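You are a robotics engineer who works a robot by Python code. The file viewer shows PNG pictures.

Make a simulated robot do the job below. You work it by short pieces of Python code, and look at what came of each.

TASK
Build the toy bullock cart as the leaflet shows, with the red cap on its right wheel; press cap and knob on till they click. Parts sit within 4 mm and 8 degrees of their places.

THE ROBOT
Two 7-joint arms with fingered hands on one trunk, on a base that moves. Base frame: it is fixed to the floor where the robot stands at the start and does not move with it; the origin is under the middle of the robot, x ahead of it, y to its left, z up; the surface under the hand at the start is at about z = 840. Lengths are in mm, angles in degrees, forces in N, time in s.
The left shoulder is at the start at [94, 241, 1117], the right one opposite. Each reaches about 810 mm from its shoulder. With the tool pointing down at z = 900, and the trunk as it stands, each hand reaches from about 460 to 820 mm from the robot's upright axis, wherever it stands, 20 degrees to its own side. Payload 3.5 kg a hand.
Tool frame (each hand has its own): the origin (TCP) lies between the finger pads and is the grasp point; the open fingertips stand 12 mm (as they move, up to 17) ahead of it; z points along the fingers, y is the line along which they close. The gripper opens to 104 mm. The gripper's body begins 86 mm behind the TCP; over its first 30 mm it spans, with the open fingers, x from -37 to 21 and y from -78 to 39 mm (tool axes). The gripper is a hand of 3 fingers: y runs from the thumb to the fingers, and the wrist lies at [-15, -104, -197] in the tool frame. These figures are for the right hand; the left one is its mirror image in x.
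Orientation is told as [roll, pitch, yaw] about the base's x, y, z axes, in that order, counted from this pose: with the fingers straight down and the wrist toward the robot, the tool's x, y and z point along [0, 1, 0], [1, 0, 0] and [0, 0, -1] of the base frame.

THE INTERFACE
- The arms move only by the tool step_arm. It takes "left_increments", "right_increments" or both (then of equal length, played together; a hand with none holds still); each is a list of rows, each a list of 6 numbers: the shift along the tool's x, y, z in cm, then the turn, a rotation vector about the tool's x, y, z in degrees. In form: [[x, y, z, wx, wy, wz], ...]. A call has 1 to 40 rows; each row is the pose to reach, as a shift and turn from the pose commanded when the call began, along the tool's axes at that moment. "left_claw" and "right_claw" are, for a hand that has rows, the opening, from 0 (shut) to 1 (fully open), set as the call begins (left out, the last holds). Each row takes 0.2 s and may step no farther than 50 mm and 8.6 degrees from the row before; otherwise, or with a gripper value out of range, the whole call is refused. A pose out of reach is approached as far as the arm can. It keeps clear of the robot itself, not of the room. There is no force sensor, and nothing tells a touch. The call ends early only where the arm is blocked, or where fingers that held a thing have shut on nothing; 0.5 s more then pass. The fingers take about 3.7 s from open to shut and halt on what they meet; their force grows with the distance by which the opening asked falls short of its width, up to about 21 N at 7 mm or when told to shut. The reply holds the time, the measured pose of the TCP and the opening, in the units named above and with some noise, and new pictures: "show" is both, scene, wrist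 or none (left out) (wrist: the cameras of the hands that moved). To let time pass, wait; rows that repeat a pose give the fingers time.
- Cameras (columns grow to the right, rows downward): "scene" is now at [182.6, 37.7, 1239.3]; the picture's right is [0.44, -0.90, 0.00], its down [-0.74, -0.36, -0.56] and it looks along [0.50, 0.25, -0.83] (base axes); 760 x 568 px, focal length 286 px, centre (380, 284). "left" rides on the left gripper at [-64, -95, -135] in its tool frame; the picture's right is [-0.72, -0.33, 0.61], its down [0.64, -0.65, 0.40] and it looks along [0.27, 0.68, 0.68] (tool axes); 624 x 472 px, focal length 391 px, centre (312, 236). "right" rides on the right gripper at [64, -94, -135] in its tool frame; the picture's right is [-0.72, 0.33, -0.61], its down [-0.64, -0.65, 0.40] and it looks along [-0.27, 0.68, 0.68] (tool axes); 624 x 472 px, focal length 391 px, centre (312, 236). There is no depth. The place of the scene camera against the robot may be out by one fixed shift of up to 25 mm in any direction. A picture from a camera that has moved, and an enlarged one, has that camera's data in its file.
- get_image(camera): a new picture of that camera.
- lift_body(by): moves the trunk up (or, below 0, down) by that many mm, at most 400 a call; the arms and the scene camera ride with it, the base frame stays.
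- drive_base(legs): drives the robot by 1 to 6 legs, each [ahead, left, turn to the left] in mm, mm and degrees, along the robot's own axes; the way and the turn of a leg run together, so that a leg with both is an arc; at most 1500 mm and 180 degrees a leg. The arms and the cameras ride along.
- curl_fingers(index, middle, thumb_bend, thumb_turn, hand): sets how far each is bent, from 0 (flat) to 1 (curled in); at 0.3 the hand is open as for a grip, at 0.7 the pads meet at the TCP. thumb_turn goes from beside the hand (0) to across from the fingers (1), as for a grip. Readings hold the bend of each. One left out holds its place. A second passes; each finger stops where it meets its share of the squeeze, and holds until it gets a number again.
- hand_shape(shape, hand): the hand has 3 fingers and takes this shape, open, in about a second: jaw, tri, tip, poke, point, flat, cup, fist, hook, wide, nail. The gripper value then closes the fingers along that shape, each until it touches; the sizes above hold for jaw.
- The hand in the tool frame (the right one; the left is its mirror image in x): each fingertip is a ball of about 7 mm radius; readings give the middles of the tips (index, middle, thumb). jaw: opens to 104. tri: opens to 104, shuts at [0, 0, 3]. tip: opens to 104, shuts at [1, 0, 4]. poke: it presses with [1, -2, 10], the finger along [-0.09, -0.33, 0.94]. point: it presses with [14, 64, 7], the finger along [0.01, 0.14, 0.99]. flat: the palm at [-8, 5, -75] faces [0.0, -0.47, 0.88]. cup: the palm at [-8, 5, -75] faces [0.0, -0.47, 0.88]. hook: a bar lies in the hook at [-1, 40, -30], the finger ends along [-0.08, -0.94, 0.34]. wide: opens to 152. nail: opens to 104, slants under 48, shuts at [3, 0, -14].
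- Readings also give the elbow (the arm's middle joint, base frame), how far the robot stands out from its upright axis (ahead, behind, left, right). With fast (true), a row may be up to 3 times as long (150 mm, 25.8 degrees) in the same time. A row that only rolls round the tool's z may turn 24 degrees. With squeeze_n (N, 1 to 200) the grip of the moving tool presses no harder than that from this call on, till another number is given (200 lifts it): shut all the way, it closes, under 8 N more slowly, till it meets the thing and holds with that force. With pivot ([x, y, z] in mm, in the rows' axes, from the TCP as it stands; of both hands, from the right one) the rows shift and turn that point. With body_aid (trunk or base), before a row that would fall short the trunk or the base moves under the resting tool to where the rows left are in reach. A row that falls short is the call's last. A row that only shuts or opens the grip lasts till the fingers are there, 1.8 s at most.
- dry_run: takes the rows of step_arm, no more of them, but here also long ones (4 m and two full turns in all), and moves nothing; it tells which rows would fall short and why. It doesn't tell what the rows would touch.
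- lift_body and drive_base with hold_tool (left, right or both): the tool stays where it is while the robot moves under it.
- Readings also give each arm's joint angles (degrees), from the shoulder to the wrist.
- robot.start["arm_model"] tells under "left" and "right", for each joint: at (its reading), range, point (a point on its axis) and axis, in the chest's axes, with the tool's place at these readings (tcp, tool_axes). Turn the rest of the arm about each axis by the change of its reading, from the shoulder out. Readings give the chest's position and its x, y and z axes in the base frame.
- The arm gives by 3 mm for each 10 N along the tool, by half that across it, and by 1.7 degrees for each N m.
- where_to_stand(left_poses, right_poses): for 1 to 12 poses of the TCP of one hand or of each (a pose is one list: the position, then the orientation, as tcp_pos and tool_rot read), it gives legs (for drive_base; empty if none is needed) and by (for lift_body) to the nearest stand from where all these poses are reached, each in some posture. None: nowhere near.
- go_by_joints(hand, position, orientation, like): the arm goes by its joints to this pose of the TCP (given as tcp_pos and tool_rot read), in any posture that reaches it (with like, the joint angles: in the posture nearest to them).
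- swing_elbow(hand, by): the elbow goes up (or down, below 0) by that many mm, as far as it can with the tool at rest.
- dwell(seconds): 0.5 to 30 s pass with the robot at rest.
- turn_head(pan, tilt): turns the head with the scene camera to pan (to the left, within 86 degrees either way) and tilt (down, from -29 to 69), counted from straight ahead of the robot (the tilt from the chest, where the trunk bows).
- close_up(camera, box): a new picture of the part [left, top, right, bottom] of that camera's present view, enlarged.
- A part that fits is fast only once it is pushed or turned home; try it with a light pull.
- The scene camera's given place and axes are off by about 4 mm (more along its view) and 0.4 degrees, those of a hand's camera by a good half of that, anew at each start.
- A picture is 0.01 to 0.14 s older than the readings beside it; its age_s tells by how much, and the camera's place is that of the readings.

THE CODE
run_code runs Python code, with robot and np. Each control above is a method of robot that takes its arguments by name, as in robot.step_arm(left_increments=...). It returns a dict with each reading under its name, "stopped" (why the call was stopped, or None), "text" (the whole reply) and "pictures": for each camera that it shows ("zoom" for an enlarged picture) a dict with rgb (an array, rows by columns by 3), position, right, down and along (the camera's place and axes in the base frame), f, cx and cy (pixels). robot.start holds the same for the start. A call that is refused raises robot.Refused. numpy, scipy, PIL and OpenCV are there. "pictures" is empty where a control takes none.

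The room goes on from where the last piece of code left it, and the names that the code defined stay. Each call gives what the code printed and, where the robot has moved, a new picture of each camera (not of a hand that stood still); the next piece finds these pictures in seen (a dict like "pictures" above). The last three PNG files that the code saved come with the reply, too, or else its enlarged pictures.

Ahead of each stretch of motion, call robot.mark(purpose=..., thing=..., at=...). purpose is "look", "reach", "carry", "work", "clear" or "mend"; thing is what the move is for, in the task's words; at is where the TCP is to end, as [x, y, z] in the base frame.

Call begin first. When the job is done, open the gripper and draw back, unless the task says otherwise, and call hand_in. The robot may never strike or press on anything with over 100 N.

Request:
begin()

```text
The code runs in /workdir/runs/start0.
time_s: 0.0
left_tcp_pos: [421.3, 303.1, 1161.6]
left_tool_rot: [0.0, -0.1, 0.0]
left_finger_gap: 103.9
left_shape: jaw
left_bend: [0.3, 0.3, 0.3, 0.97]
left_fingertips: [[-5.8, 58.2, 3.3], [11.2, 59.2, 4.5], [-0.2, -59.3, 1.7]]
left_joint angles: [109.0, 62.4, -41.5, 120.5, 88.9, -115.2, 52.1]
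left_elbow: [247.0, 497.0, 1155.8]
right_tcp_pos: [564.4, -109.8, 1156.6]
right_tool_rot: [0.0, -0.1, 0.0]
right_finger_gap: 103.8
right_shape: jaw
right_bend: [0.3, 0.3, 0.3, 0.97]
right_fingertips: [[6.1, 58.1, 3.0], [-11.1, 59.5, 3.3], [0.2, -59.5, 2.5]]
right_joint angles: [107.7, 18.6, -49.7, 89.7, 57.0, -115.2, 52.7]
right_elbow: [384.1, -315.7, 1169.0]
trunk travel left (down, up): [-215.0, 539.0]
robot x, y, heading: [1.0, 0.7, -0.1]
stands out: [641.0, 240.0, 575.0, 390.0]
chest position: [74.5, 0.6, 1120.5]
chest axes: [[0.9786, 0.0, -0.2058], [0.0, 1.0, 0.0], [0.2058, 0.0, 0.9786]]
head pan, tilt: [26.1, 55.9]
at 0 s; pictures: scene, right, left
```

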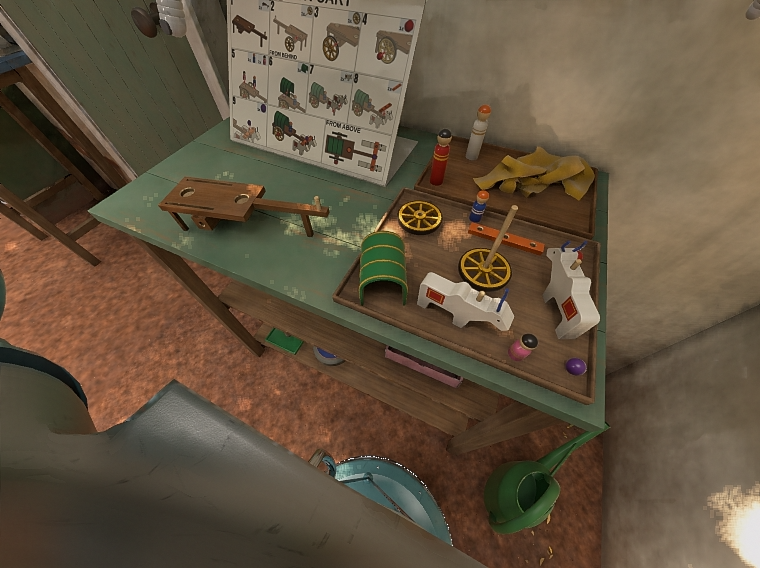

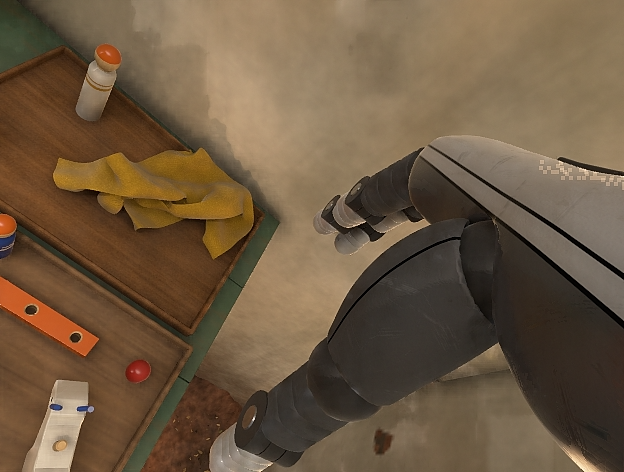

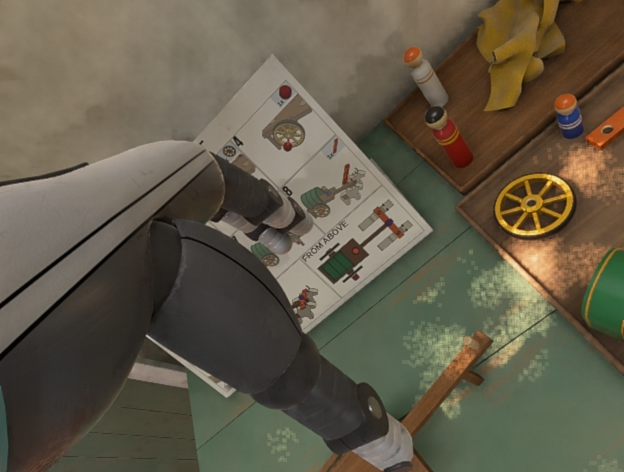

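```python
from PIL import Image
import cv2
print(robot.start.keys())
print(robot.start['arm_model'])
r=robot.close_up(camera='scene',box=[220,0,430,190])
z=r['pictures']['zoom']; print({k:(v if k!='rgb' else v.shape) for k,v in z.items()})
print(r['text'])
```

```text
dict_keys(['stopped', 'text', 'time_s', 'left_tcp_pos', 'left_tool_rot', 'left_finger_gap', 'left_shape', 'left_bend', 'left_fingertips', 'left_joint angles', 'left_elbow', 'right_tcp_pos', 'right_tool_rot', 'right_finger_gap', 'right_shape', 'right_bend', 'right_fingertips', 'right_joint angles', 'right_elbow', 'trunk travel left (down, up)', 'robot x, y, heading', 'stands out', 'chest position', 'chest axes', 'head pan, tilt', 'pictures', 'arm_model'])
{'left': {'at': [109.03, 62.43, -41.47, 120.5, 88.93, -115.17, 52.08], 'range': [[-66.0, 170.0], [-23.0, 147.0], [-147.0, 147.0], [2.0, 144.0], [-164.0, 164.0], [-115.0, 115.0], [-172.0, 172.0]], 'point': [[20.0, 173.5, 0.0], [20.0, 240.5, 0.0], [59.6, 320.7, 13.7], [160.9, 499.1, 71.4], [180.3, 452.9, 150.5], [188.9, 317.7, 282.7], [230.4, 317.7, 246.6]], 'axis': [[0.0, -1.0, 0.0], [-0.326, 0.0, 0.9454], [-0.4376, -0.8864, -0.1509], [0.8438, -0.3469, -0.4094], [-0.0455, 0.714, -0.6987], [-0.5189, -0.6145, -0.5942], [-0.7532, 0.0, 0.6577]], 'slides': [False, False, False, False, False, False, False], 'tcp': [331.7, 302.7, 111.2], 'tool_axes': [[0.0, 1.0, 0.0001], [0.9786, -0.0001, 0.2057], [0.2057, 0.0, -0.9786]]}, 'right': {'at': [107.73, 18.61, -49.67, 89.66, 57.03, -115.17, 52.72], 'range': [[-66.0, 170.0], [-23.0, 147.0], [-147.0, 147.0], [2.0, 144.0], [-164.0, 164.0], [-115.0, 115.0], [-172.0, 172.0]], 'point': [[20.0, -173.5, 0.0], [20.0, -240.5, 0.0], [101.7, -269.4, 26.1], [293.2, -316.0, 106.9], [322.7, -261.1, 176.7], [330.3, -124.7, 307.8], [371.7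, -124.7, 271.6]], 'axis': [[0.0, -1.0, 0.0], [0.3045, 0.0, -0.9525], [0.9027, -0.3192, 0.2886], [-0.4289, -0.6133, 0.6632], [0.04, 0.7206, 0.6922], [0.5237, -0.6051, 0.5996], [0.7531, -0.0001, -0.6579]], 'slides': [False, False, False, False, False, False, False], 'tcp': [473.1, -109.6, 136.2], 'tool_axes': [[-0.0004, 1.0, -0.0006], [0.9786, 0.0005, 0.2056], [0.2056, -0.0005, -0.9786]]}}
{'position': array([ 182.6,   37.7, 1239.3]), 'right': array([ 0.4398, -0.8981,  0.    ]), 'down': array([-0.7438, -0.3642, -0.5605]), 'along': array([ 0.5034,  0.2465, -0.8282]), 'f': 855.4, 'cx': 544.4, 'cy': 849.0, 'age_s': 0.104, 'rgb': (568, 760, 3)}
2.99 times; it has an f, cx and cy of its own
at 0 s; pictures: 002_zoom.png
```

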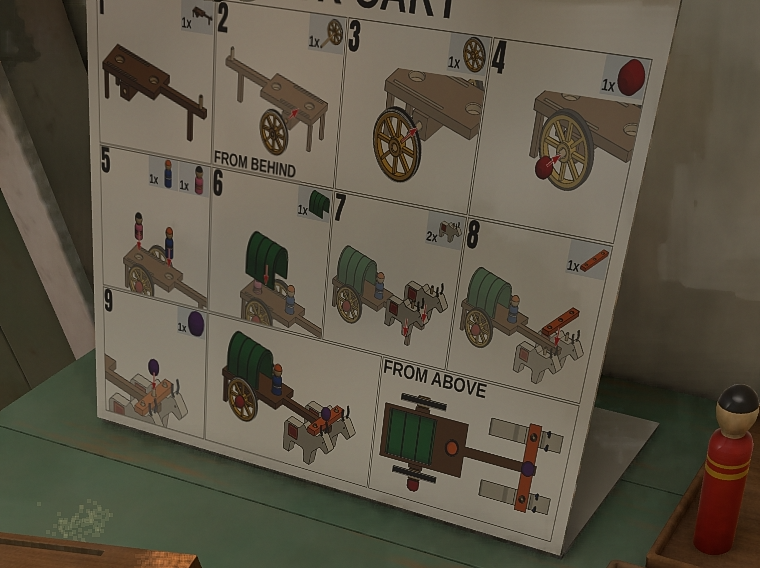

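```python
def zoom(cam,box,name=None):
    r=robot.close_up(camera=cam,box=list(box))
    z=r['pictures']['zoom']
    if name: Image.fromarray(z['rgb']).save(name)
    return z
Z={}
Z['a']=zoom('scene',[228,0,328,75],'a.png')
Z['b']=zoom('scene',[305,0,425,90],'b.png')
Z['c']=zoom('scene',[228,45,328,120],'c.png')
```

```text
at 0 s; pictures: a.png, b.png, c.png
```

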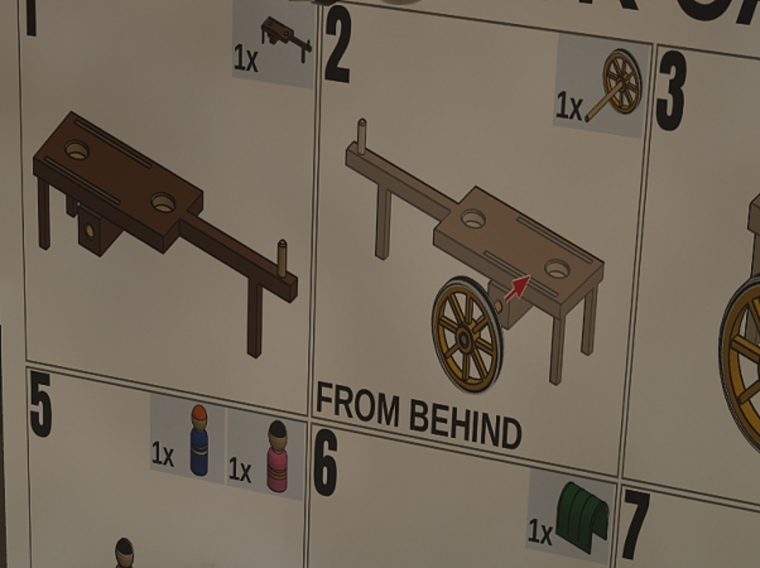

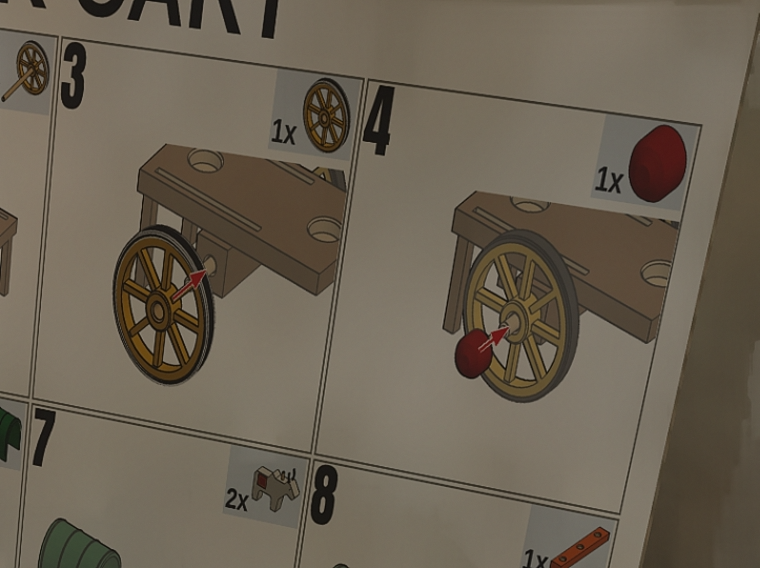

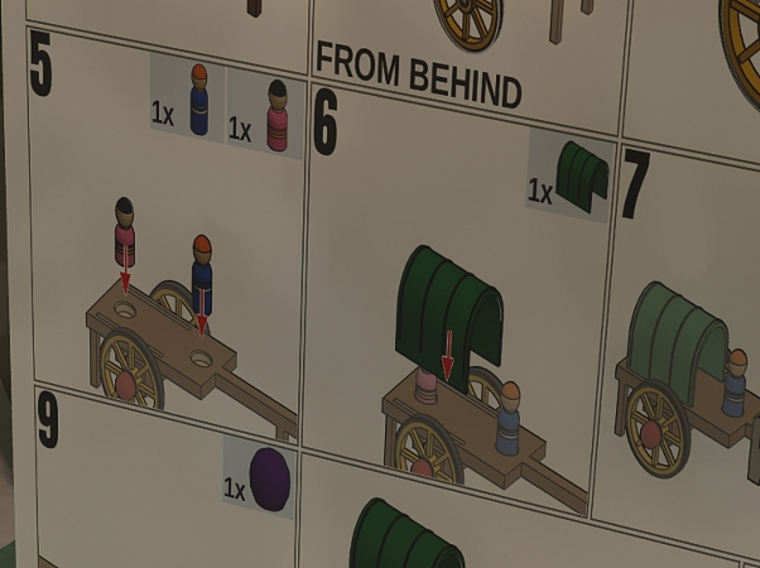

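```python
Z['a']=zoom('scene',[300,58,410,140],'a.png')
Z['b']=zoom('scene',[228,92,328,167],'b.png')
Z['c']=zoom('scene',[315,112,405,187],'c.png')
```

```text
at 0 s; pictures: a.png, b.png, c.png
```

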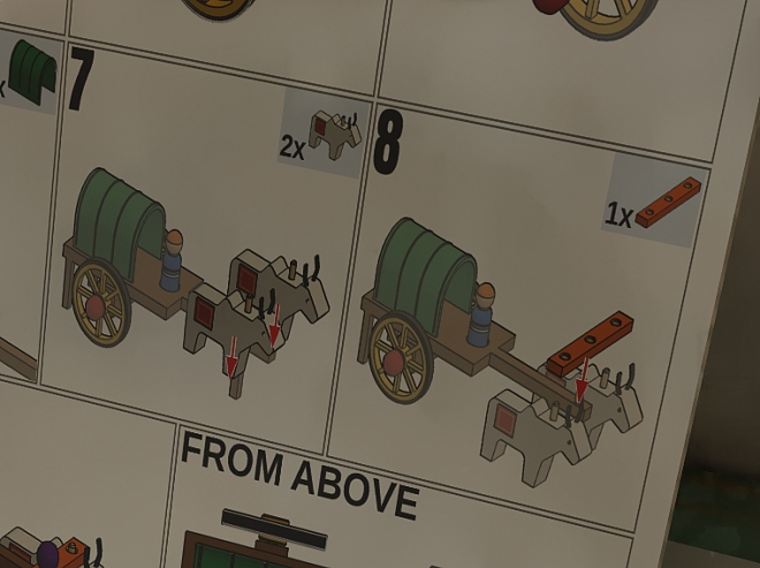

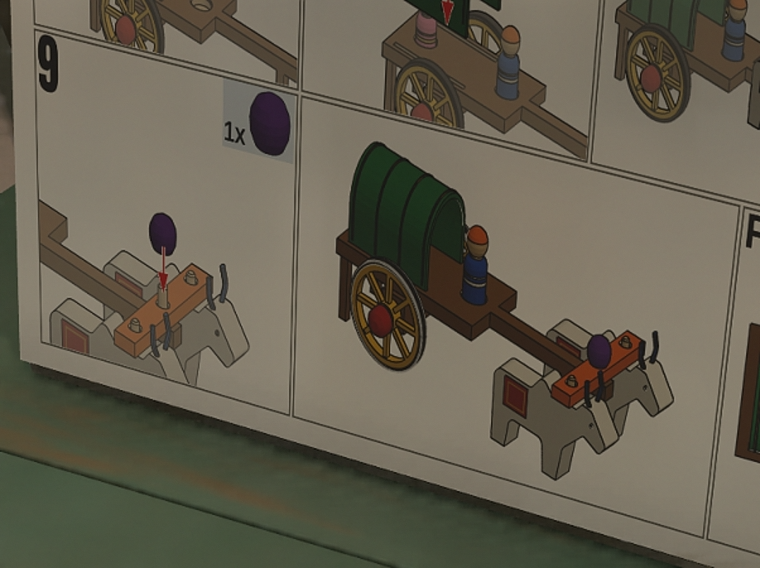

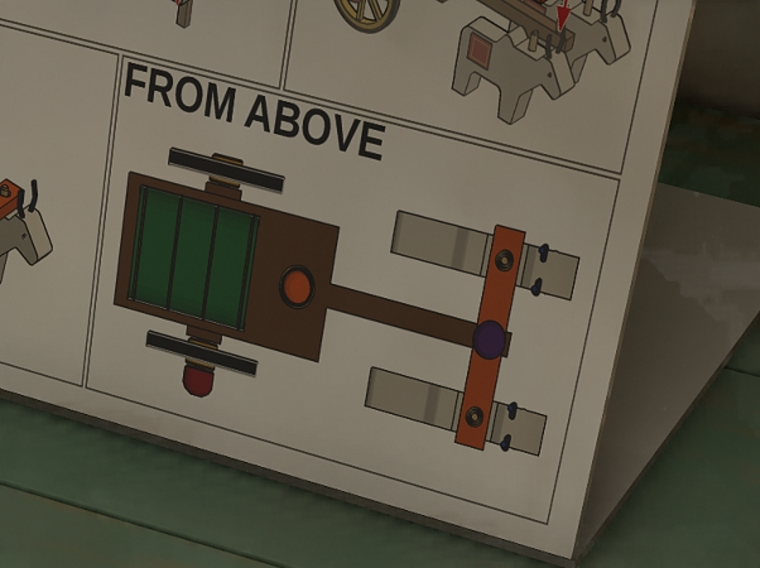

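```python
Z['cart0']=zoom('scene',[150,140,340,280],'a.png')
Z['tray0']=zoom('scene',[330,170,520,330],'b.png')
Z['tray1']=zoom('scene',[430,220,620,400],'c.png')
```

```text
at 0 s; pictures: a.png, b.png, c.png
```

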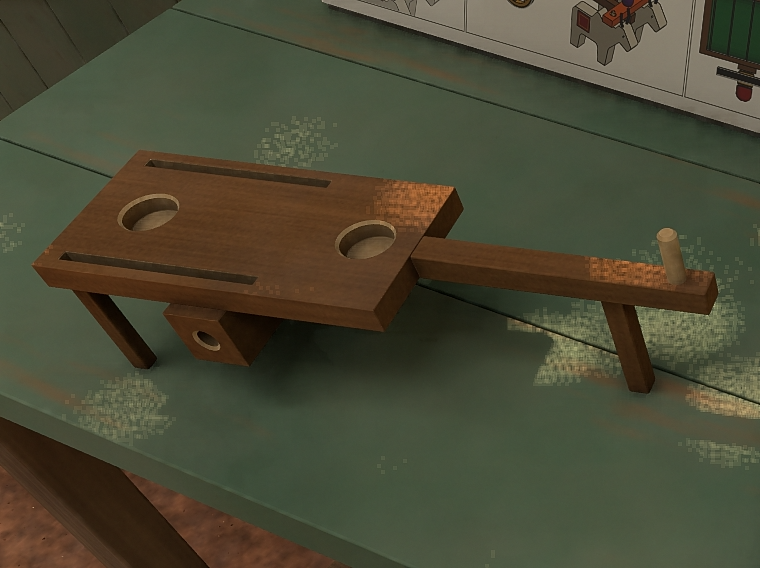

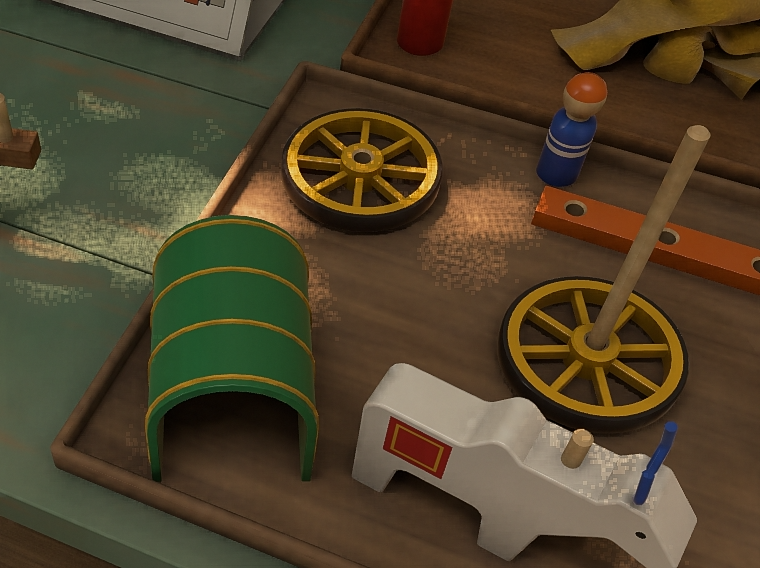

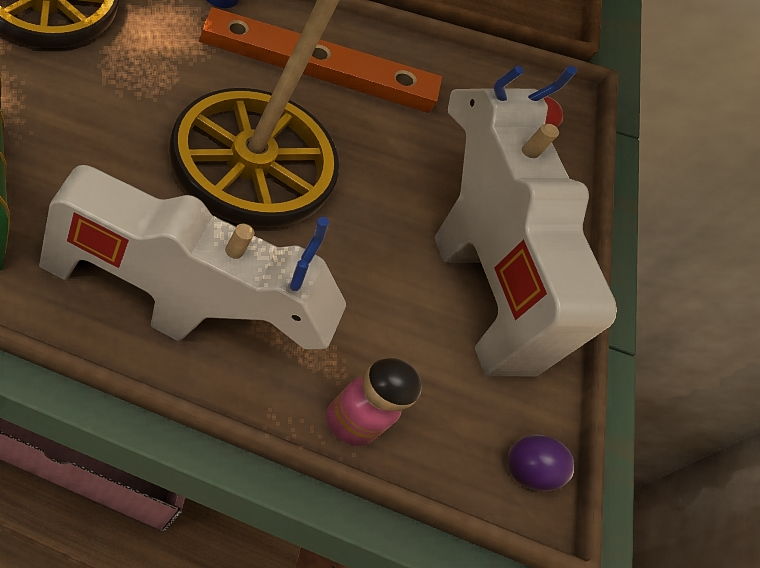

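```python
from scipy.spatial.transform import Rotation as Rot
from scipy.optimize import least_squares
np.set_printoptions(precision=2,suppress=True,linewidth=160)
def ray(p,u,v):
    d=np.array(p['along'])+np.array(p['right'])*(u-p['cx'])/p['f']+np.array(p['down'])*(v-p['cy'])/p['f']
    return np.array(p['position'],float),d/np.linalg.norm(d)
def onz(p,u,v,z):
    o,d=ray(p,u,v); return o+d*(z-o[2])/d[2]
def proj(p,X):
    X=np.atleast_2d(np.array(X,float))-np.array(p['position'])
    a=X@np.array(p['along'])
    return np.stack([p['cx']+p['f']*(X@np.array(p['right']))/a,p['cy']+p['f']*(X@np.array(p['down']))/a],1).squeeze()
def tri(obs):
    A=np.zeros((3,3));b=np.zeros(3);rs=[]
    for p,u,v in obs:
        o,d=ray(p,u,v);M=np.eye(3)-np.outer(d,d);A+=M;b+=M@o;rs.append((o,M))
    X=np.linalg.solve(A,b)
    return X,[round(float(np.linalg.norm(M@(X-o))),2) for o,M in rs]
S0=robot.start['pictures']
for k in S0: print(k,{a:b for a,b in S0[k].items() if a!='rgb'})
Z['l0']=zoom('left',[380,30,624,250],'a.png')
Z['l1']=zoom('left',[380,250,624,472],'b.png')
Z['r0']=zoom('right',[0,200,280,472],'c.png')
```

```text
scene {'position': array([ 182.6,   37.7, 1239.3]), 'right': array([ 0.44, -0.9 ,  0.  ]), 'down': array([-0.74, -0.36, -0.56]), 'along': array([ 0.5 ,  0.25, -0.83]), 'f': 286.1, 'cx': 380.0, 'cy': 284.0, 'age_s': 0.104}
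right {'position': array([ 470.6,  -45.3, 1292.4]), 'right': array([ 0.33, -0.72,  0.61]), 'down': array([-0.65, -0.64, -0.4 ]), 'along': array([ 0.68, -0.27, -0.68]), 'f': 391.1, 'cx': 312.0, 'cy': 236.0, 'age_s': 0.093}
left {'position': array([ 328.4,  239.1, 1295.8]), 'right': array([-0.33, -0.72, -0.61]), 'down': array([-0.65,  0.64, -0.4 ]), 'along': array([ 0.68,  0.27, -0.68]), 'f': 391.1, 'cx': 312.0, 'cy': 236.0, 'age_s': 0.094}
at 0 s; pictures: a.png, b.png, c.png
```

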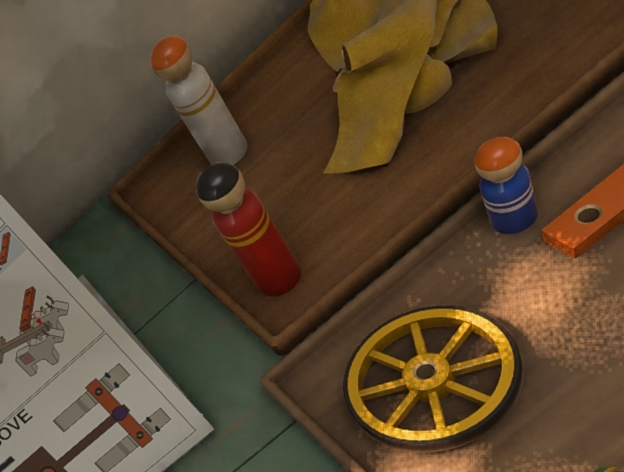

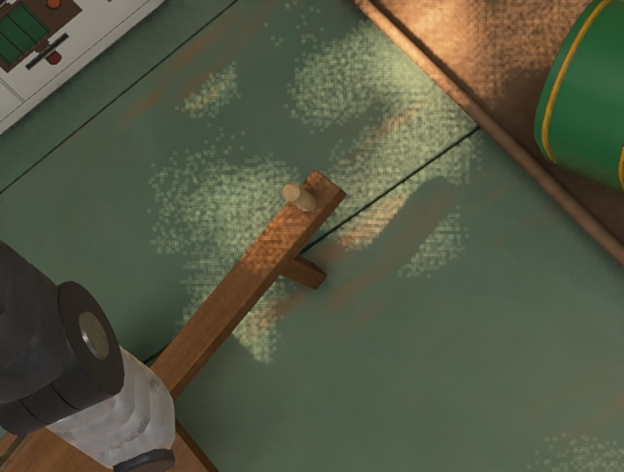

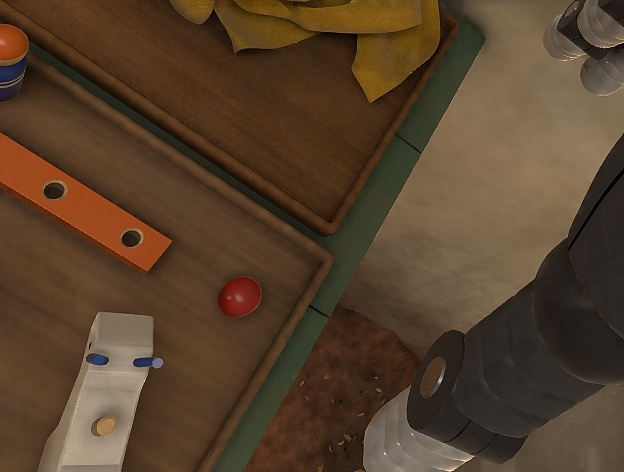

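```python
Z['s_d']=zoom('scene',[430,95,557,190],'a.png')
Z['s_y']=zoom('scene',[455,180,582,275],'b.png')
Z['r_d']=zoom('right',[0,30,300,257],'c.png')
```

```text
at 0 s; pictures: a.png, b.png, c.png
```

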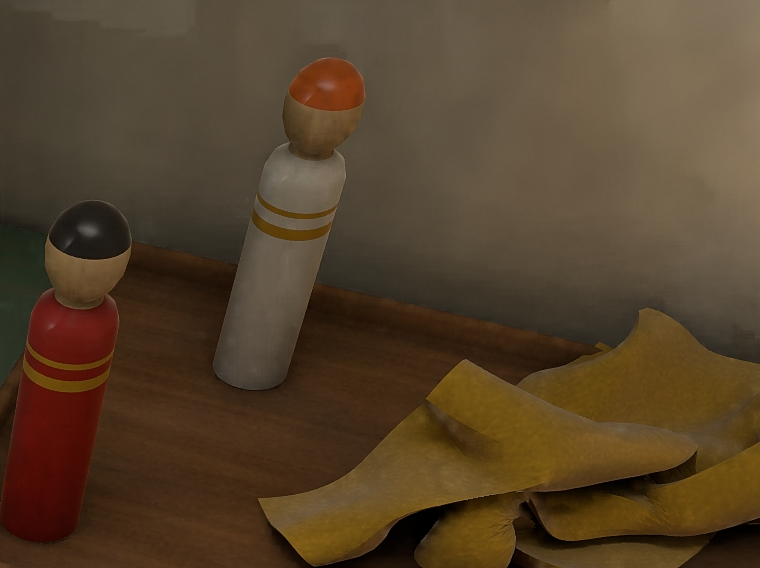

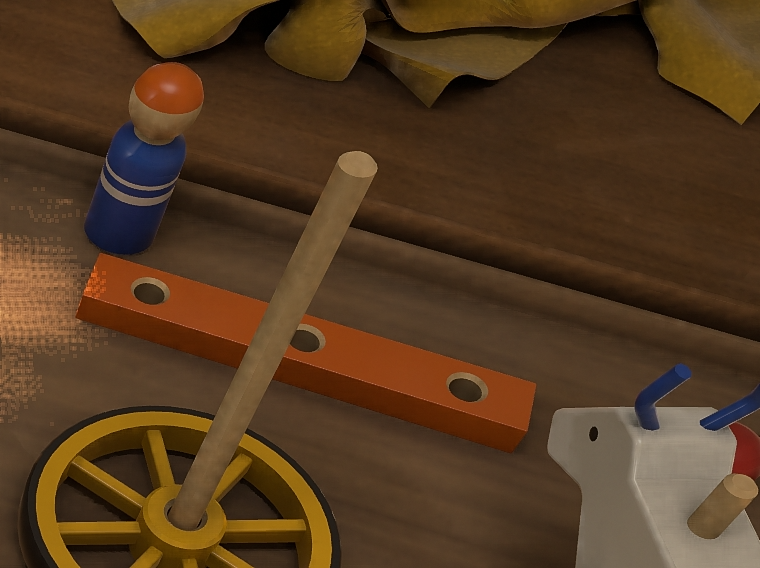

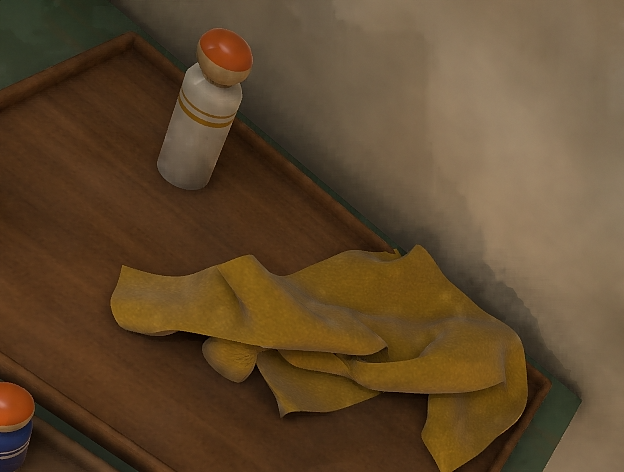

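```python
pts={
'whitehead':[('s_d',324,104),('r_d',224.5,57),('l0',172,59)],
'redhead':[('s_d',88,250),('l0',221,187)],
'bluehead':[('s_y',166,101),('l0',499,160)],
'yoke1':[('s_y',150.5,291),('l0',588,214)],
'yoke2':[('s_y',306,338),('r0',55,189)],
'yoke3':[('s_y',467,387),('r0',132,238)],
'hub':[('tray0',362,156),('l0',425.5,370)],
'peg':[('cart0',667,234),('l1',290.5,192)],
'b2peg':[('s_y',740,486),('r0',105.5,427)],
'cloth1':[('s_d',258,498),('r_d',122,265)],
'cloth2':[('s_y',742,123),('r0',370,102)],
'cloth3':[('s_y',430,107),('r_d',281,417)],
'yc':[('s_y',536,383),('r0',172,241)],
'horn':[('tray1',570,72),('r0',158,362)],
}
isS=lambda k: not (k[0] in 'lr')
def shifted(p,d):
    q=dict(p); q['position']=np.array(p['position'])+d; return q
for n,o in pts.items(): print(n,*tri([(Z[k],u,v) for k,u,v in o]))
def res(d):
    out=[]
    for n,o in pts.items():
        ob=[(shifted(Z[k],d) if isS(k) else Z[k],u,v) for k,u,v in o]
        X,_=tri(ob)
        for p,u,v in ob:
            oo,dd=ray(p,u,v); out+=list(np.cross(X-oo,dd))
    return np.array(out)
s=least_squares(res,np.zeros(3)); print(s.x, np.sqrt(np.diag(np.linalg.inv(s.jac.T@s.jac))))
d0=s.x
for n,o in pts.items(): print(n,*tri([(shifted(Z[k],d0) if isS(k) else Z[k],u,v) for k,u,v in o]))
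```

```text
whitehead [809.95 121.43 953.23] [8.9, 1.2, 8.15]
redhead [693.71 162.87 952.5 ] [7.54, 7.54]
bluehead [623.98  60.13 904.43] [8.01, 8.01]
yoke1 [594.21  43.82 861.4 ] [7.63, 7.63]
yoke2 [582.78  -3.71 881.58] [2.01, 2.01]
yoke3 [583.   -47.76 882.17] [2.08, 2.08]
hub [573.75 152.97 870.89] [6.34, 6.34]
peg [462.67 289.62 942.81] [4.27, 4.27]
b2peg [502.48 -87.96 950.93] [2.53, 2.53]
cloth1 [723.08  90.4  875.24] [0.66, 0.66]
cloth2 [ 742.7  -108.16  877.05] [2.55, 2.55]
cloth3 [708.83 -18.51 875.75] [1.75, 1.75]
yc [592.27 -64.44 882.78] [2.22, 2.22]
horn [527.91 -88.14 961.04] [2.73, 2.73]
[ -4.31   7.13 -13.4 ] [1.43 0.45 1.44]
whitehead [817.17 124.88 942.43] [0.55, 1.5, 1.48]
redhead [695.95 166.2  942.17] [0.11, 0.11]
bluehead [623.52  62.75 895.49] [0.6, 0.6]
yoke1 [592.96  46.45 852.9 ] [0.38, 0.38]
yoke2 [589.99   0.52 857.17] [0.32, 0.32]
yoke3 [590.5  -45.58 857.47] [0.23, 0.23]
hub [573.73 155.86 860.46] [0.39, 0.39]
peg [463.71 294.84 928.74] [0.83, 0.83]
b2peg [505.42 -87.25 930.34] [0.74, 0.74]
cloth1 [739.87  99.51 847.58] [0.59, 0.59]
cloth2 [ 763.26 -110.18  846.97] [0.08, 0.08]
cloth3 [725.82 -15.15 847.06] [0.29, 0.29]
yc [600.5  -63.09 857.71] [0.29, 0.29]
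horn [532.55 -87.7  939.83] [0.42, 0.42]
at 0 s; pictures: none, as the robot has not moved
```

```python
def SC(p): return shifted(p,d0)
c=SC(Z['cart0'])
print('feet',onz(c,147,368,840),onz(c,157,360,840),onz(c,650,393,840),onz(c,630,390,840))
# front end of pole, by tri
print('pole corner',tri([(c,715,272),(Z['l1'],316,170)]),tri([(c,712,292),(Z['l1'],337,188)]), tri([(c,710,315),(Z['l1'],346,195)]))
print('foot',tri([(c,650,393),(Z['l1'],326,277)]))
for z in (900,905,908):
    print(z,[onz(c,u,v,z)[:2] for u,v in [(140,150),(33,265),(375,311),(455,187)]])
    print('   holes',onz(c,149,212,z),onz(c,366,239,z),'pegbase',onz(c,678,279,z))
def ortho(p,z,x0,x1,y0,y1,s=1.0):
    H=int((x1-x0)*s);W=int((y1-y0)*s)
    xs=x1-np.arange(H)/s; ys=y1-np.arange(W)/s
    X,Y=np.meshgrid(xs,ys,indexing='ij')
    uv=proj(p,np.stack([X.ravel(),Y.ravel(),np.full(X.size,z)],1)).astype(np.float32)
    im=cv2.remap(p['rgb'],uv[:,0].reshape(H,W),uv[:,1].reshape(H,W),cv2.INTER_CUBIC)
    im=np.ascontiguousarray(im)
    for x in range(int(np.ceil(x0/100)*100),x1,100):
        r=int((x1-x)*s); cv2.line(im,(0,r),(W,r),(255,255,255),1); cv2.putText(im,str(x),(2,r-2),0,0.4,(255,255,0))
    for y in range(int(np.ceil(y0/100)*100),y1,100):
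        r=int((y1-y)*s); cv2.line(im,(r,0),(r,H),(255,255,255),1); cv2.putText(im,str(y),(r+2,12),0,0.4,(255,255,0))
    return im
Image.fromarray(ortho(SC(S0['scene']),840,200,1000,-300,900,1.0)).save('a.png')
```

```text
feet [361.62 535.23 840.  ] [367.46 535.06 840.  ] [451.32 316.13 840.  ] [448.85 325.41 840.  ]
pole corner (array([473.78, 283.03, 906.2 ]), [0.66, 0.66]) (array([463.97, 280.  , 903.92]), [0.49, 0.49]) (array([462.05, 280.49, 893.39]), [0.58, 0.58])
foot (array([454.3 , 318.8 , 836.03]), [0.22, 0.22])
900 [array([433.21, 570.08]), array([355.89, 549.09]), array([397.65, 400.35]), array([475.67, 422.36])]
   holes [402.74 531.99 900.  ] [430.71 434.08 900.  ] pegbase [468.39 299.59 900.  ]
905 [array([429.3 , 562.02]), array([353.16, 541.35]), array([394.28, 394.89]), array([471.11, 416.56])]
   holes [399.3  524.51 905.  ] [426.83 428.11 905.  ] pegbase [463.94 295.68 905.  ]
908 [array([426.96, 557.18]), array([351.53, 536.71]), array([392.26, 391.62]), array([468.37, 413.09])]
   holes [397.23 520.03 908.  ] [424.51 424.53 908.  ] pegbase [461.27 293.33 908.  ]
at 0 s; pictures: a.png
```

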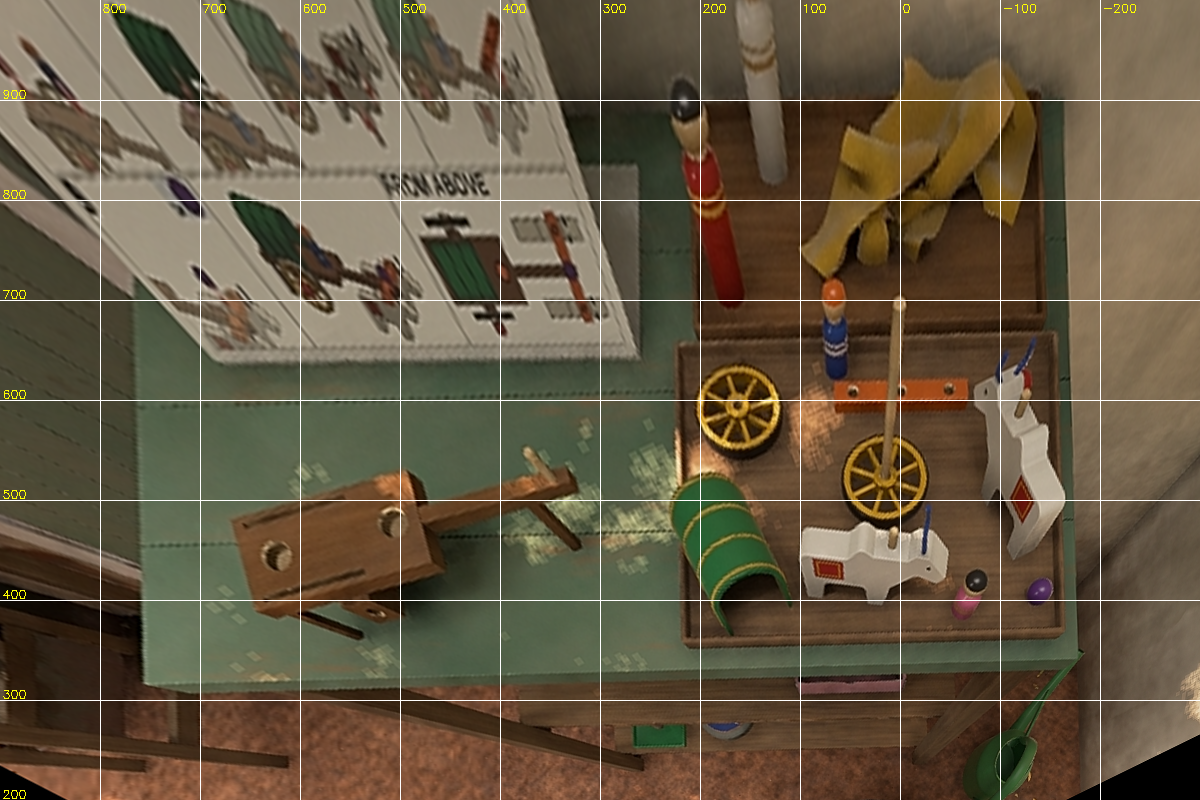

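```python
def zat(cam,X,k=6,name=None,base=None):
    p=base if base is not None else robot.get_image(camera=cam)['pictures'][cam]
    u,v=proj(SC(p) if cam=='scene' else p,X)
    H,W=p['rgb'].shape[:2]; w=W/k;h=H/k
    u=min(max(u,w/2),W-w/2); v=min(max(v,h/2),H-h/2)
    return zoom(cam,[u-w/2,v-h/2,u+w/2,v+h/2],name)
Z['ax']=zat('scene',[510,15,900],6,'a.png')
Z['can']=zat('scene',[420,160,870],6,'b.png')
Z['cartA']=zat('scene',[400,480,890],6,'c.png')
```

```text
at 0 s; pictures: a.png, b.png, c.png
```

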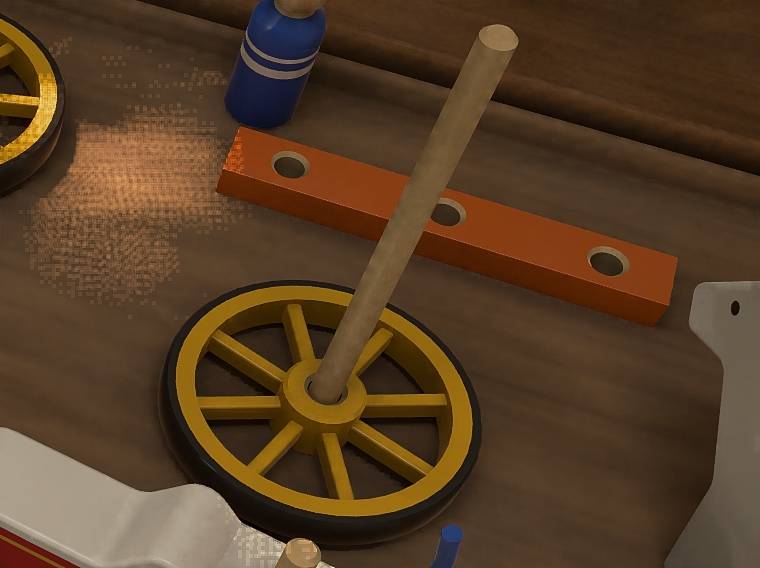

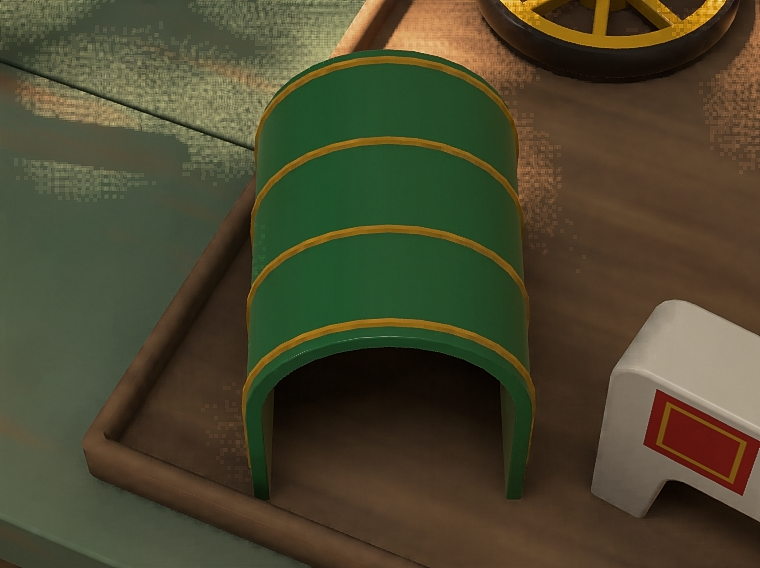

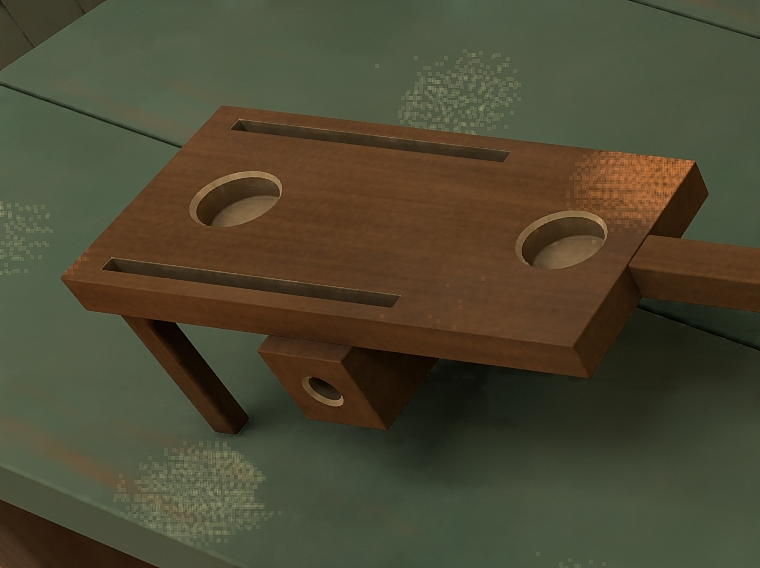

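```python
Z['cap']=zoom('right',[86,331,190,410],'a.png')
Z['knob']=zoom('scene',[490,305,617,400],'b.png')
Z['wh']=zat('scene',[574,156,855],6,'c.png')
```

```text
at 0 s; pictures: a.png, b.png, c.png
```

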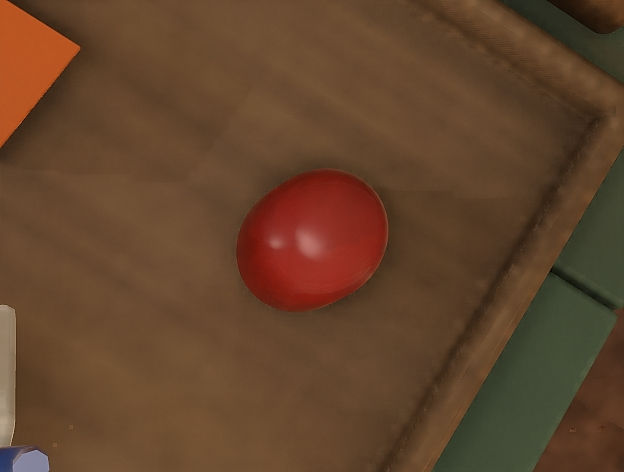

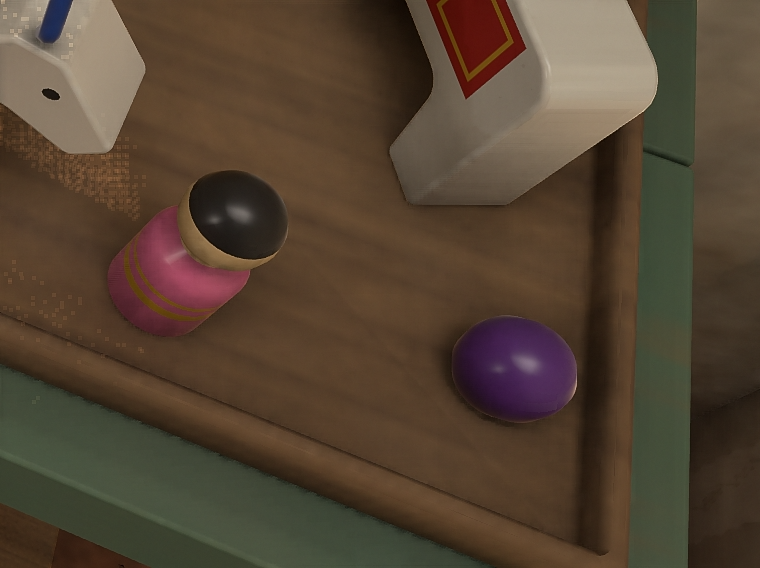

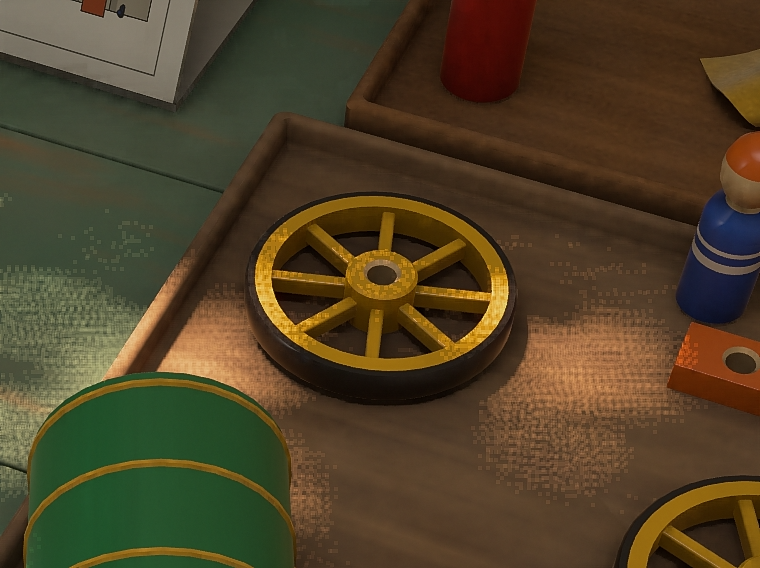

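```python
def onplane(p,u,v,P,n):
    o,d=ray(p,u,v); n=np.array(n,float); return o+d*((np.array(P)-o)@n)/(d@n)
def onvert(p,u,v,xy):
    o,d=ray(p,u,v); t=((np.array(xy[:2])-o[:2])@d[:2])/(d[:2]@d[:2]); return o+t*d
a=SC(Z['ax'])
hb=onz(a,327,388,860); print('axle base',hb,'top',onvert(a,498,37,hb))
print('dia',np.linalg.norm(onz(a,165,380,858)-onz(a,481,420,858)), 'axle dia', 40/a['f']*((onvert(a,498,37,hb)-a['position'])@a['along']))
c=SC(Z['cartA'])
C=[onz(c,u,v,905) for u,v in [(221,105),(61,277),(574,347),(695,161)]]
print(np.array(C)); print([np.linalg.norm(C[i]-C[i-1]) for i in range(4)])
h=(C[2]+C[3]-C[0]-C[1]);h/=np.linalg.norm(h); l=np.cross([0,0,1],h); O=np.mean(C,0);print(h,l,O,np.degrees(np.arctan2(l[1],l[0])))
loc=lambda X: np.array([(X-O)@h,(X-O)@l,X[2]])
for n,(u,v) in dict(s1=(237,119),s2=(230,130),s3=(510,152),s4=(503,163),s5=(112,257),s6=(100,271),s7=(401,295),s8=(392,308),h1=(236,199),h2=(561,240),p1=(647,234),p2=(629,263)).items(): print(n,loc(onz(c,u,v,905)))
print('bottom',onvert(c,585,378,C[2]))
for y in (-42,-45,-48):
    print(y,[loc(onplane(c,u,v,O+y*l,l)) for u,v in [(258,351),(341,362),(386,430),(305,418),(323,391)]])
k=SC(Z['can']); print('canopy',onz(k,254,499,845),onz(k,270,499,845),onz(k,507,499,845),onz(k,522,499,845))
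print('cap',onz(Z['cap'],312,240,855),'knob',onz(SC(Z['knob']),514,369,855))
```

```text
axle base [507.68  15.43 860.  ] top [507.76  16.32 980.28]
dia 83.3466660732425 axle dia 8.443175381019714
[[429.21 562.78 905.  ]
 [353.24 542.08 905.  ]
 [394.09 395.23 905.  ]
 [471.05 416.67 905.  ]]
[np.float64(151.97800046116586), np.float64(78.7362107268618), np.float64(152.429773785043), np.float64(79.8937505880773)]
[ 0.27 -0.96  0.  ] [ 0.96  0.27 -0.  ] [411.9  479.19 905.  ] 15.762736610185504
s1 [-67.22  33.99 905.  ]
s2 [-66.37  28.77 905.  ]
s3 [ 20.77  34.09 905.  ]
s4 [ 21.11  28.96 905.  ]
s5 [-67.45 -29.26 905.  ]
s6 [-67.29 -35.17 905.  ]
s7 [ 20.05 -29.25 905.  ]
s8 [ 20.23 -34.54 905.  ]
h1 [-47.08  -0.05 905.  ]
h2 [ 53.15   0.03 905.  ]
p1 [ 75.98   6.81 905.  ]
p2 [ 76.18  -5.64 905.  ]
bottom [393.06 395.86 894.37]
-42 [array([-25.04, -42.  , 888.67]), array([  0.38, -42.  , 888.8 ]), array([ -0.03, -42.  , 862.09]), array([-25.65, -42.  , 862.39]), array([-12.56, -42.  , 875.49])]
-45 [array([-21.25, -45.  , 892.03]), array([  3.91, -45.  , 892.16]), array([  3.51, -45.  , 865.72]), array([-21.86, -45.  , 866.01]), array([ -8.9 , -45.  , 878.98])]
-48 [array([-17.47, -48.  , 895.39]), array([  7.44, -48.  , 895.52]), array([  7.05, -48.  , 869.35]), array([-18.07, -48.  , 869.64]), array([ -5.23, -48.  , 882.48])]
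canopy [361.2  167.01 845.  ] [362.99 163.35 845.  ] [389.57 109.08 845.  ] [391.25 105.65 845.  ]
cap [ 595.97 -113.82  855.  ] knob [ 399.07 -132.59  855.  ]
at 0 s; pictures: none, as the robot has not moved
```

```python
AM=robot.start['arm_model']
R0=np.array([[0,1,0],[1,0,0],[0,0,-1.]]).T
def rpy2R(rpy): return Rot.from_euler('xyz',rpy,degrees=True).as_matrix()@R0
def R2rpy(R): return Rot.from_matrix(R@R0.T).as_euler('xyz',degrees=True)
def rot(ax,deg):
    ax=np.array(ax,float); return Rot.from_rotvec(ax/np.linalg.norm(ax)*np.radians(deg)).as_matrix()
def _rod(a,t):
    K=np.array([[0,-a[2],a[1]],[a[2],0,-a[0]],[-a[1],a[0],0]]); return np.eye(3)+np.sin(t)*K+(1-np.cos(t))*K@K
_AM={s:dict(at=np.array(AM[s]['at']),P=np.array(AM[s]['point']),A=np.array([np.array(a)/np.linalg.norm(a) for a in AM[s]['axis']]),tcp=np.array(AM[s]['tcp']),T=np.array(AM[s]['tool_axes']).T,rng=np.array(AM[s]['range'])) for s in AM}
def fk(s,q):
    m=_AM[s];R=np.eye(3);t=np.zeros(3);Ps=[];As=[]
    for i in range(7):
        Ps.append(R@m['P'][i]+t);As.append(R@m['A'][i])
        Ri=_rod(m['A'][i],np.radians(q[i]-m['at'][i])); ti=m['P'][i]-Ri@m['P'][i]
        t=R@ti+t;R=R@Ri
    return R@m['tcp']+t,R@m['T'],np.array(Ps),np.array(As)
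def ik(s,p,R,q0,chest,it=60,center=0.02):
    cp,cR=chest; p=cR.T@(np.array(p)-cp);R=cR.T@R;m=_AM[s];q=np.array(q0,float);lo,hi=m['rng'].T
    mid=(lo+hi)/2;half=(hi-lo)/2
    for k in range(it):
        x,T,Ps,As=fk(s,q)
        e=np.r_[(p-x)/300,Rot.from_matrix(R@T.T).as_rotvec()]
        J=np.vstack([np.cross(As,x-Ps).T/300,As.T])
        free=np.ones(7,bool)
        for _ in range(2):
            Jf=J*free;Ji=Jf.T@np.linalg.inv(Jf@Jf.T+1e-4*np.eye(6));dq=Ji@e
            if k<it-5: dq+=(np.diag(free*1.)-Ji@Jf)@(-center*10*((q-mid)/half)**5)
            bad=((q<=lo)&(dq<0))|((q>=hi)&(dq>0))
            if not bad.any():break
            free&=~bad
        dq=np.degrees(dq);dq*=min(1,15/max(1e-9,abs(dq).max()));q=np.clip(q+dq,lo,hi)
    x,T,Ps,As=fk(s,q)
    err=np.linalg.norm(p-x)+np.degrees(np.linalg.norm(Rot.from_matrix(R@T.T).as_rotvec()))
    return q,err,min((q-lo).min(),(hi-q).min()),(cR@Ps.T).T+cp
st=robot.start
cR0=np.array(st['chest axes']).T
def chest_at(x,y,hd,dz=0):
    Rz=rot([0,0,1],hd); return (np.array([x,y,dz])+Rz@np.array([73.5,0,1120.5]),Rz@cR0)
for s in ('left','right'):
    x,T,Ps,_=fk(s,st[s+'_joint angles']); print(cR0@x+st['chest position'],R2rpy(cR0@T),cR0@Ps[3]+st['chest position'])
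rng=np.random.default_rng(0)
def best(s,p,R,chest,n=8,show=True):
    lo,hi=_AM[s]['rng'].T;out=[]
    for k in range(n):
        q0=_AM[s]['at'] if k==0 else rng.uniform(lo*0.7+hi*0.3,lo*0.3+hi*0.7)*np.array([1,1,1,1,2,2,2])
        q,e,m,Ps=ik(s,p,R,q0,chest)
        if e<1: out.append((m,q,Ps,k))
    out.sort(key=lambda a:-a[0])
    if show:
        seen_=set()
        for m,q,Ps,k in out:
            key=(np.sign(q[5]),np.sign(q[4]))
            if key in seen_: continue
            seen_.add(key); print('   ',s,'margin %.0f'%m,q.round(0),'elbow',Ps[3].round(0),'wrist',Ps[5].round(0))
        if not out: print('   ',s,'none')
    return out
print(robot.where_to_stand(left_poses=[[450,500,880,0,0,-74]],right_poses=[[596,-114,856,0,0,0]])['text'])
import inspect
print([m for m in dir(robot) if not m.startswith('_')])
```

```text
[ 422.08  303.26 1160.75] [0.03 0.06 0.02] [ 246.82  499.61 1157.19]
[ 565.43 -108.99 1156.06] [-0.11  0.02  0.05] [ 383.47 -315.34 1164.61]
legs: [[75.0, 0.0, 0.0]]
by: 0.0
['Refused', 'start']
at 0 s; pictures: scene
```

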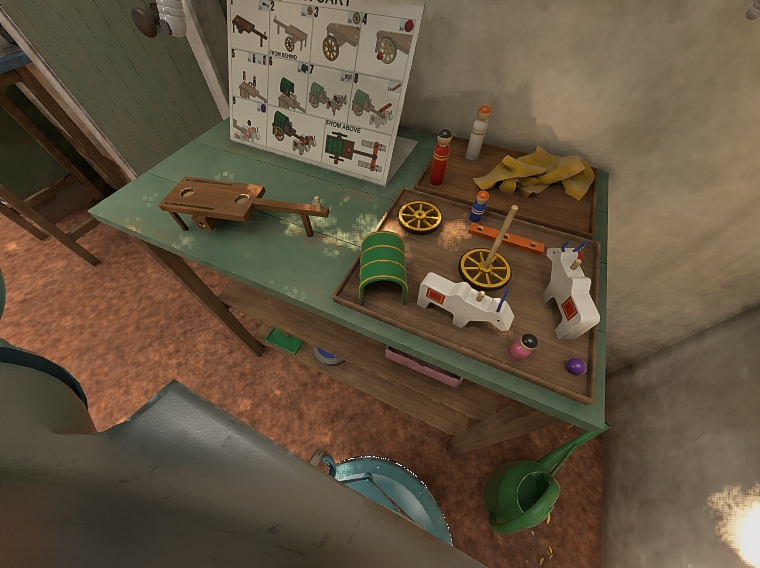

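```python
s=SC(S0['scene'])
for n,(u,v,z) in dict(corner=(603,375,0),wall2=(603,560,0),can=(510,490,0),blue=(400,460,300),blue2=(450,540,300),stool=(98,262,0),stool2=(75,235,0),door=(130,190,0),leg=(260,352,0),leg2=(455,450,0)).items(): print(n,onz(s,u,v,z))
print('leaflet',onz(s,230,140,840),onz(s,386,187,840))
print('leaflet top',tri([(S0['left'],272,53),(S0['left'],272,53),(s,440,-70)]))
Z['hand_r']=zoom('right',[280,130,480,280],'a.png')
```

```text
corner [ 920.81 -648.66    0.  ]
wall2 [ 293.5  -675.95    0.  ]
can [ 345.17 -376.97    0.  ]
blue [238.73  13.   300.  ]
blue2 [ 140.31 -163.45  300.  ]
stool [ 376.74 1855.7     0.  ]
stool2 [ 449.41 2164.95    0.  ]
door [ 870.14 2235.57    0.  ]
leg [359.54 729.08   0.  ]
leg2 [ 377.17 -168.      0.  ]
leaflet [635.62 681.3  840.  ] [640.76 257.16 840.  ]
leaflet top (array([ 687.14,  242.01, 1158.97]), [16.32, 16.32, 32.63])
at 0 s; pictures: a.png
```

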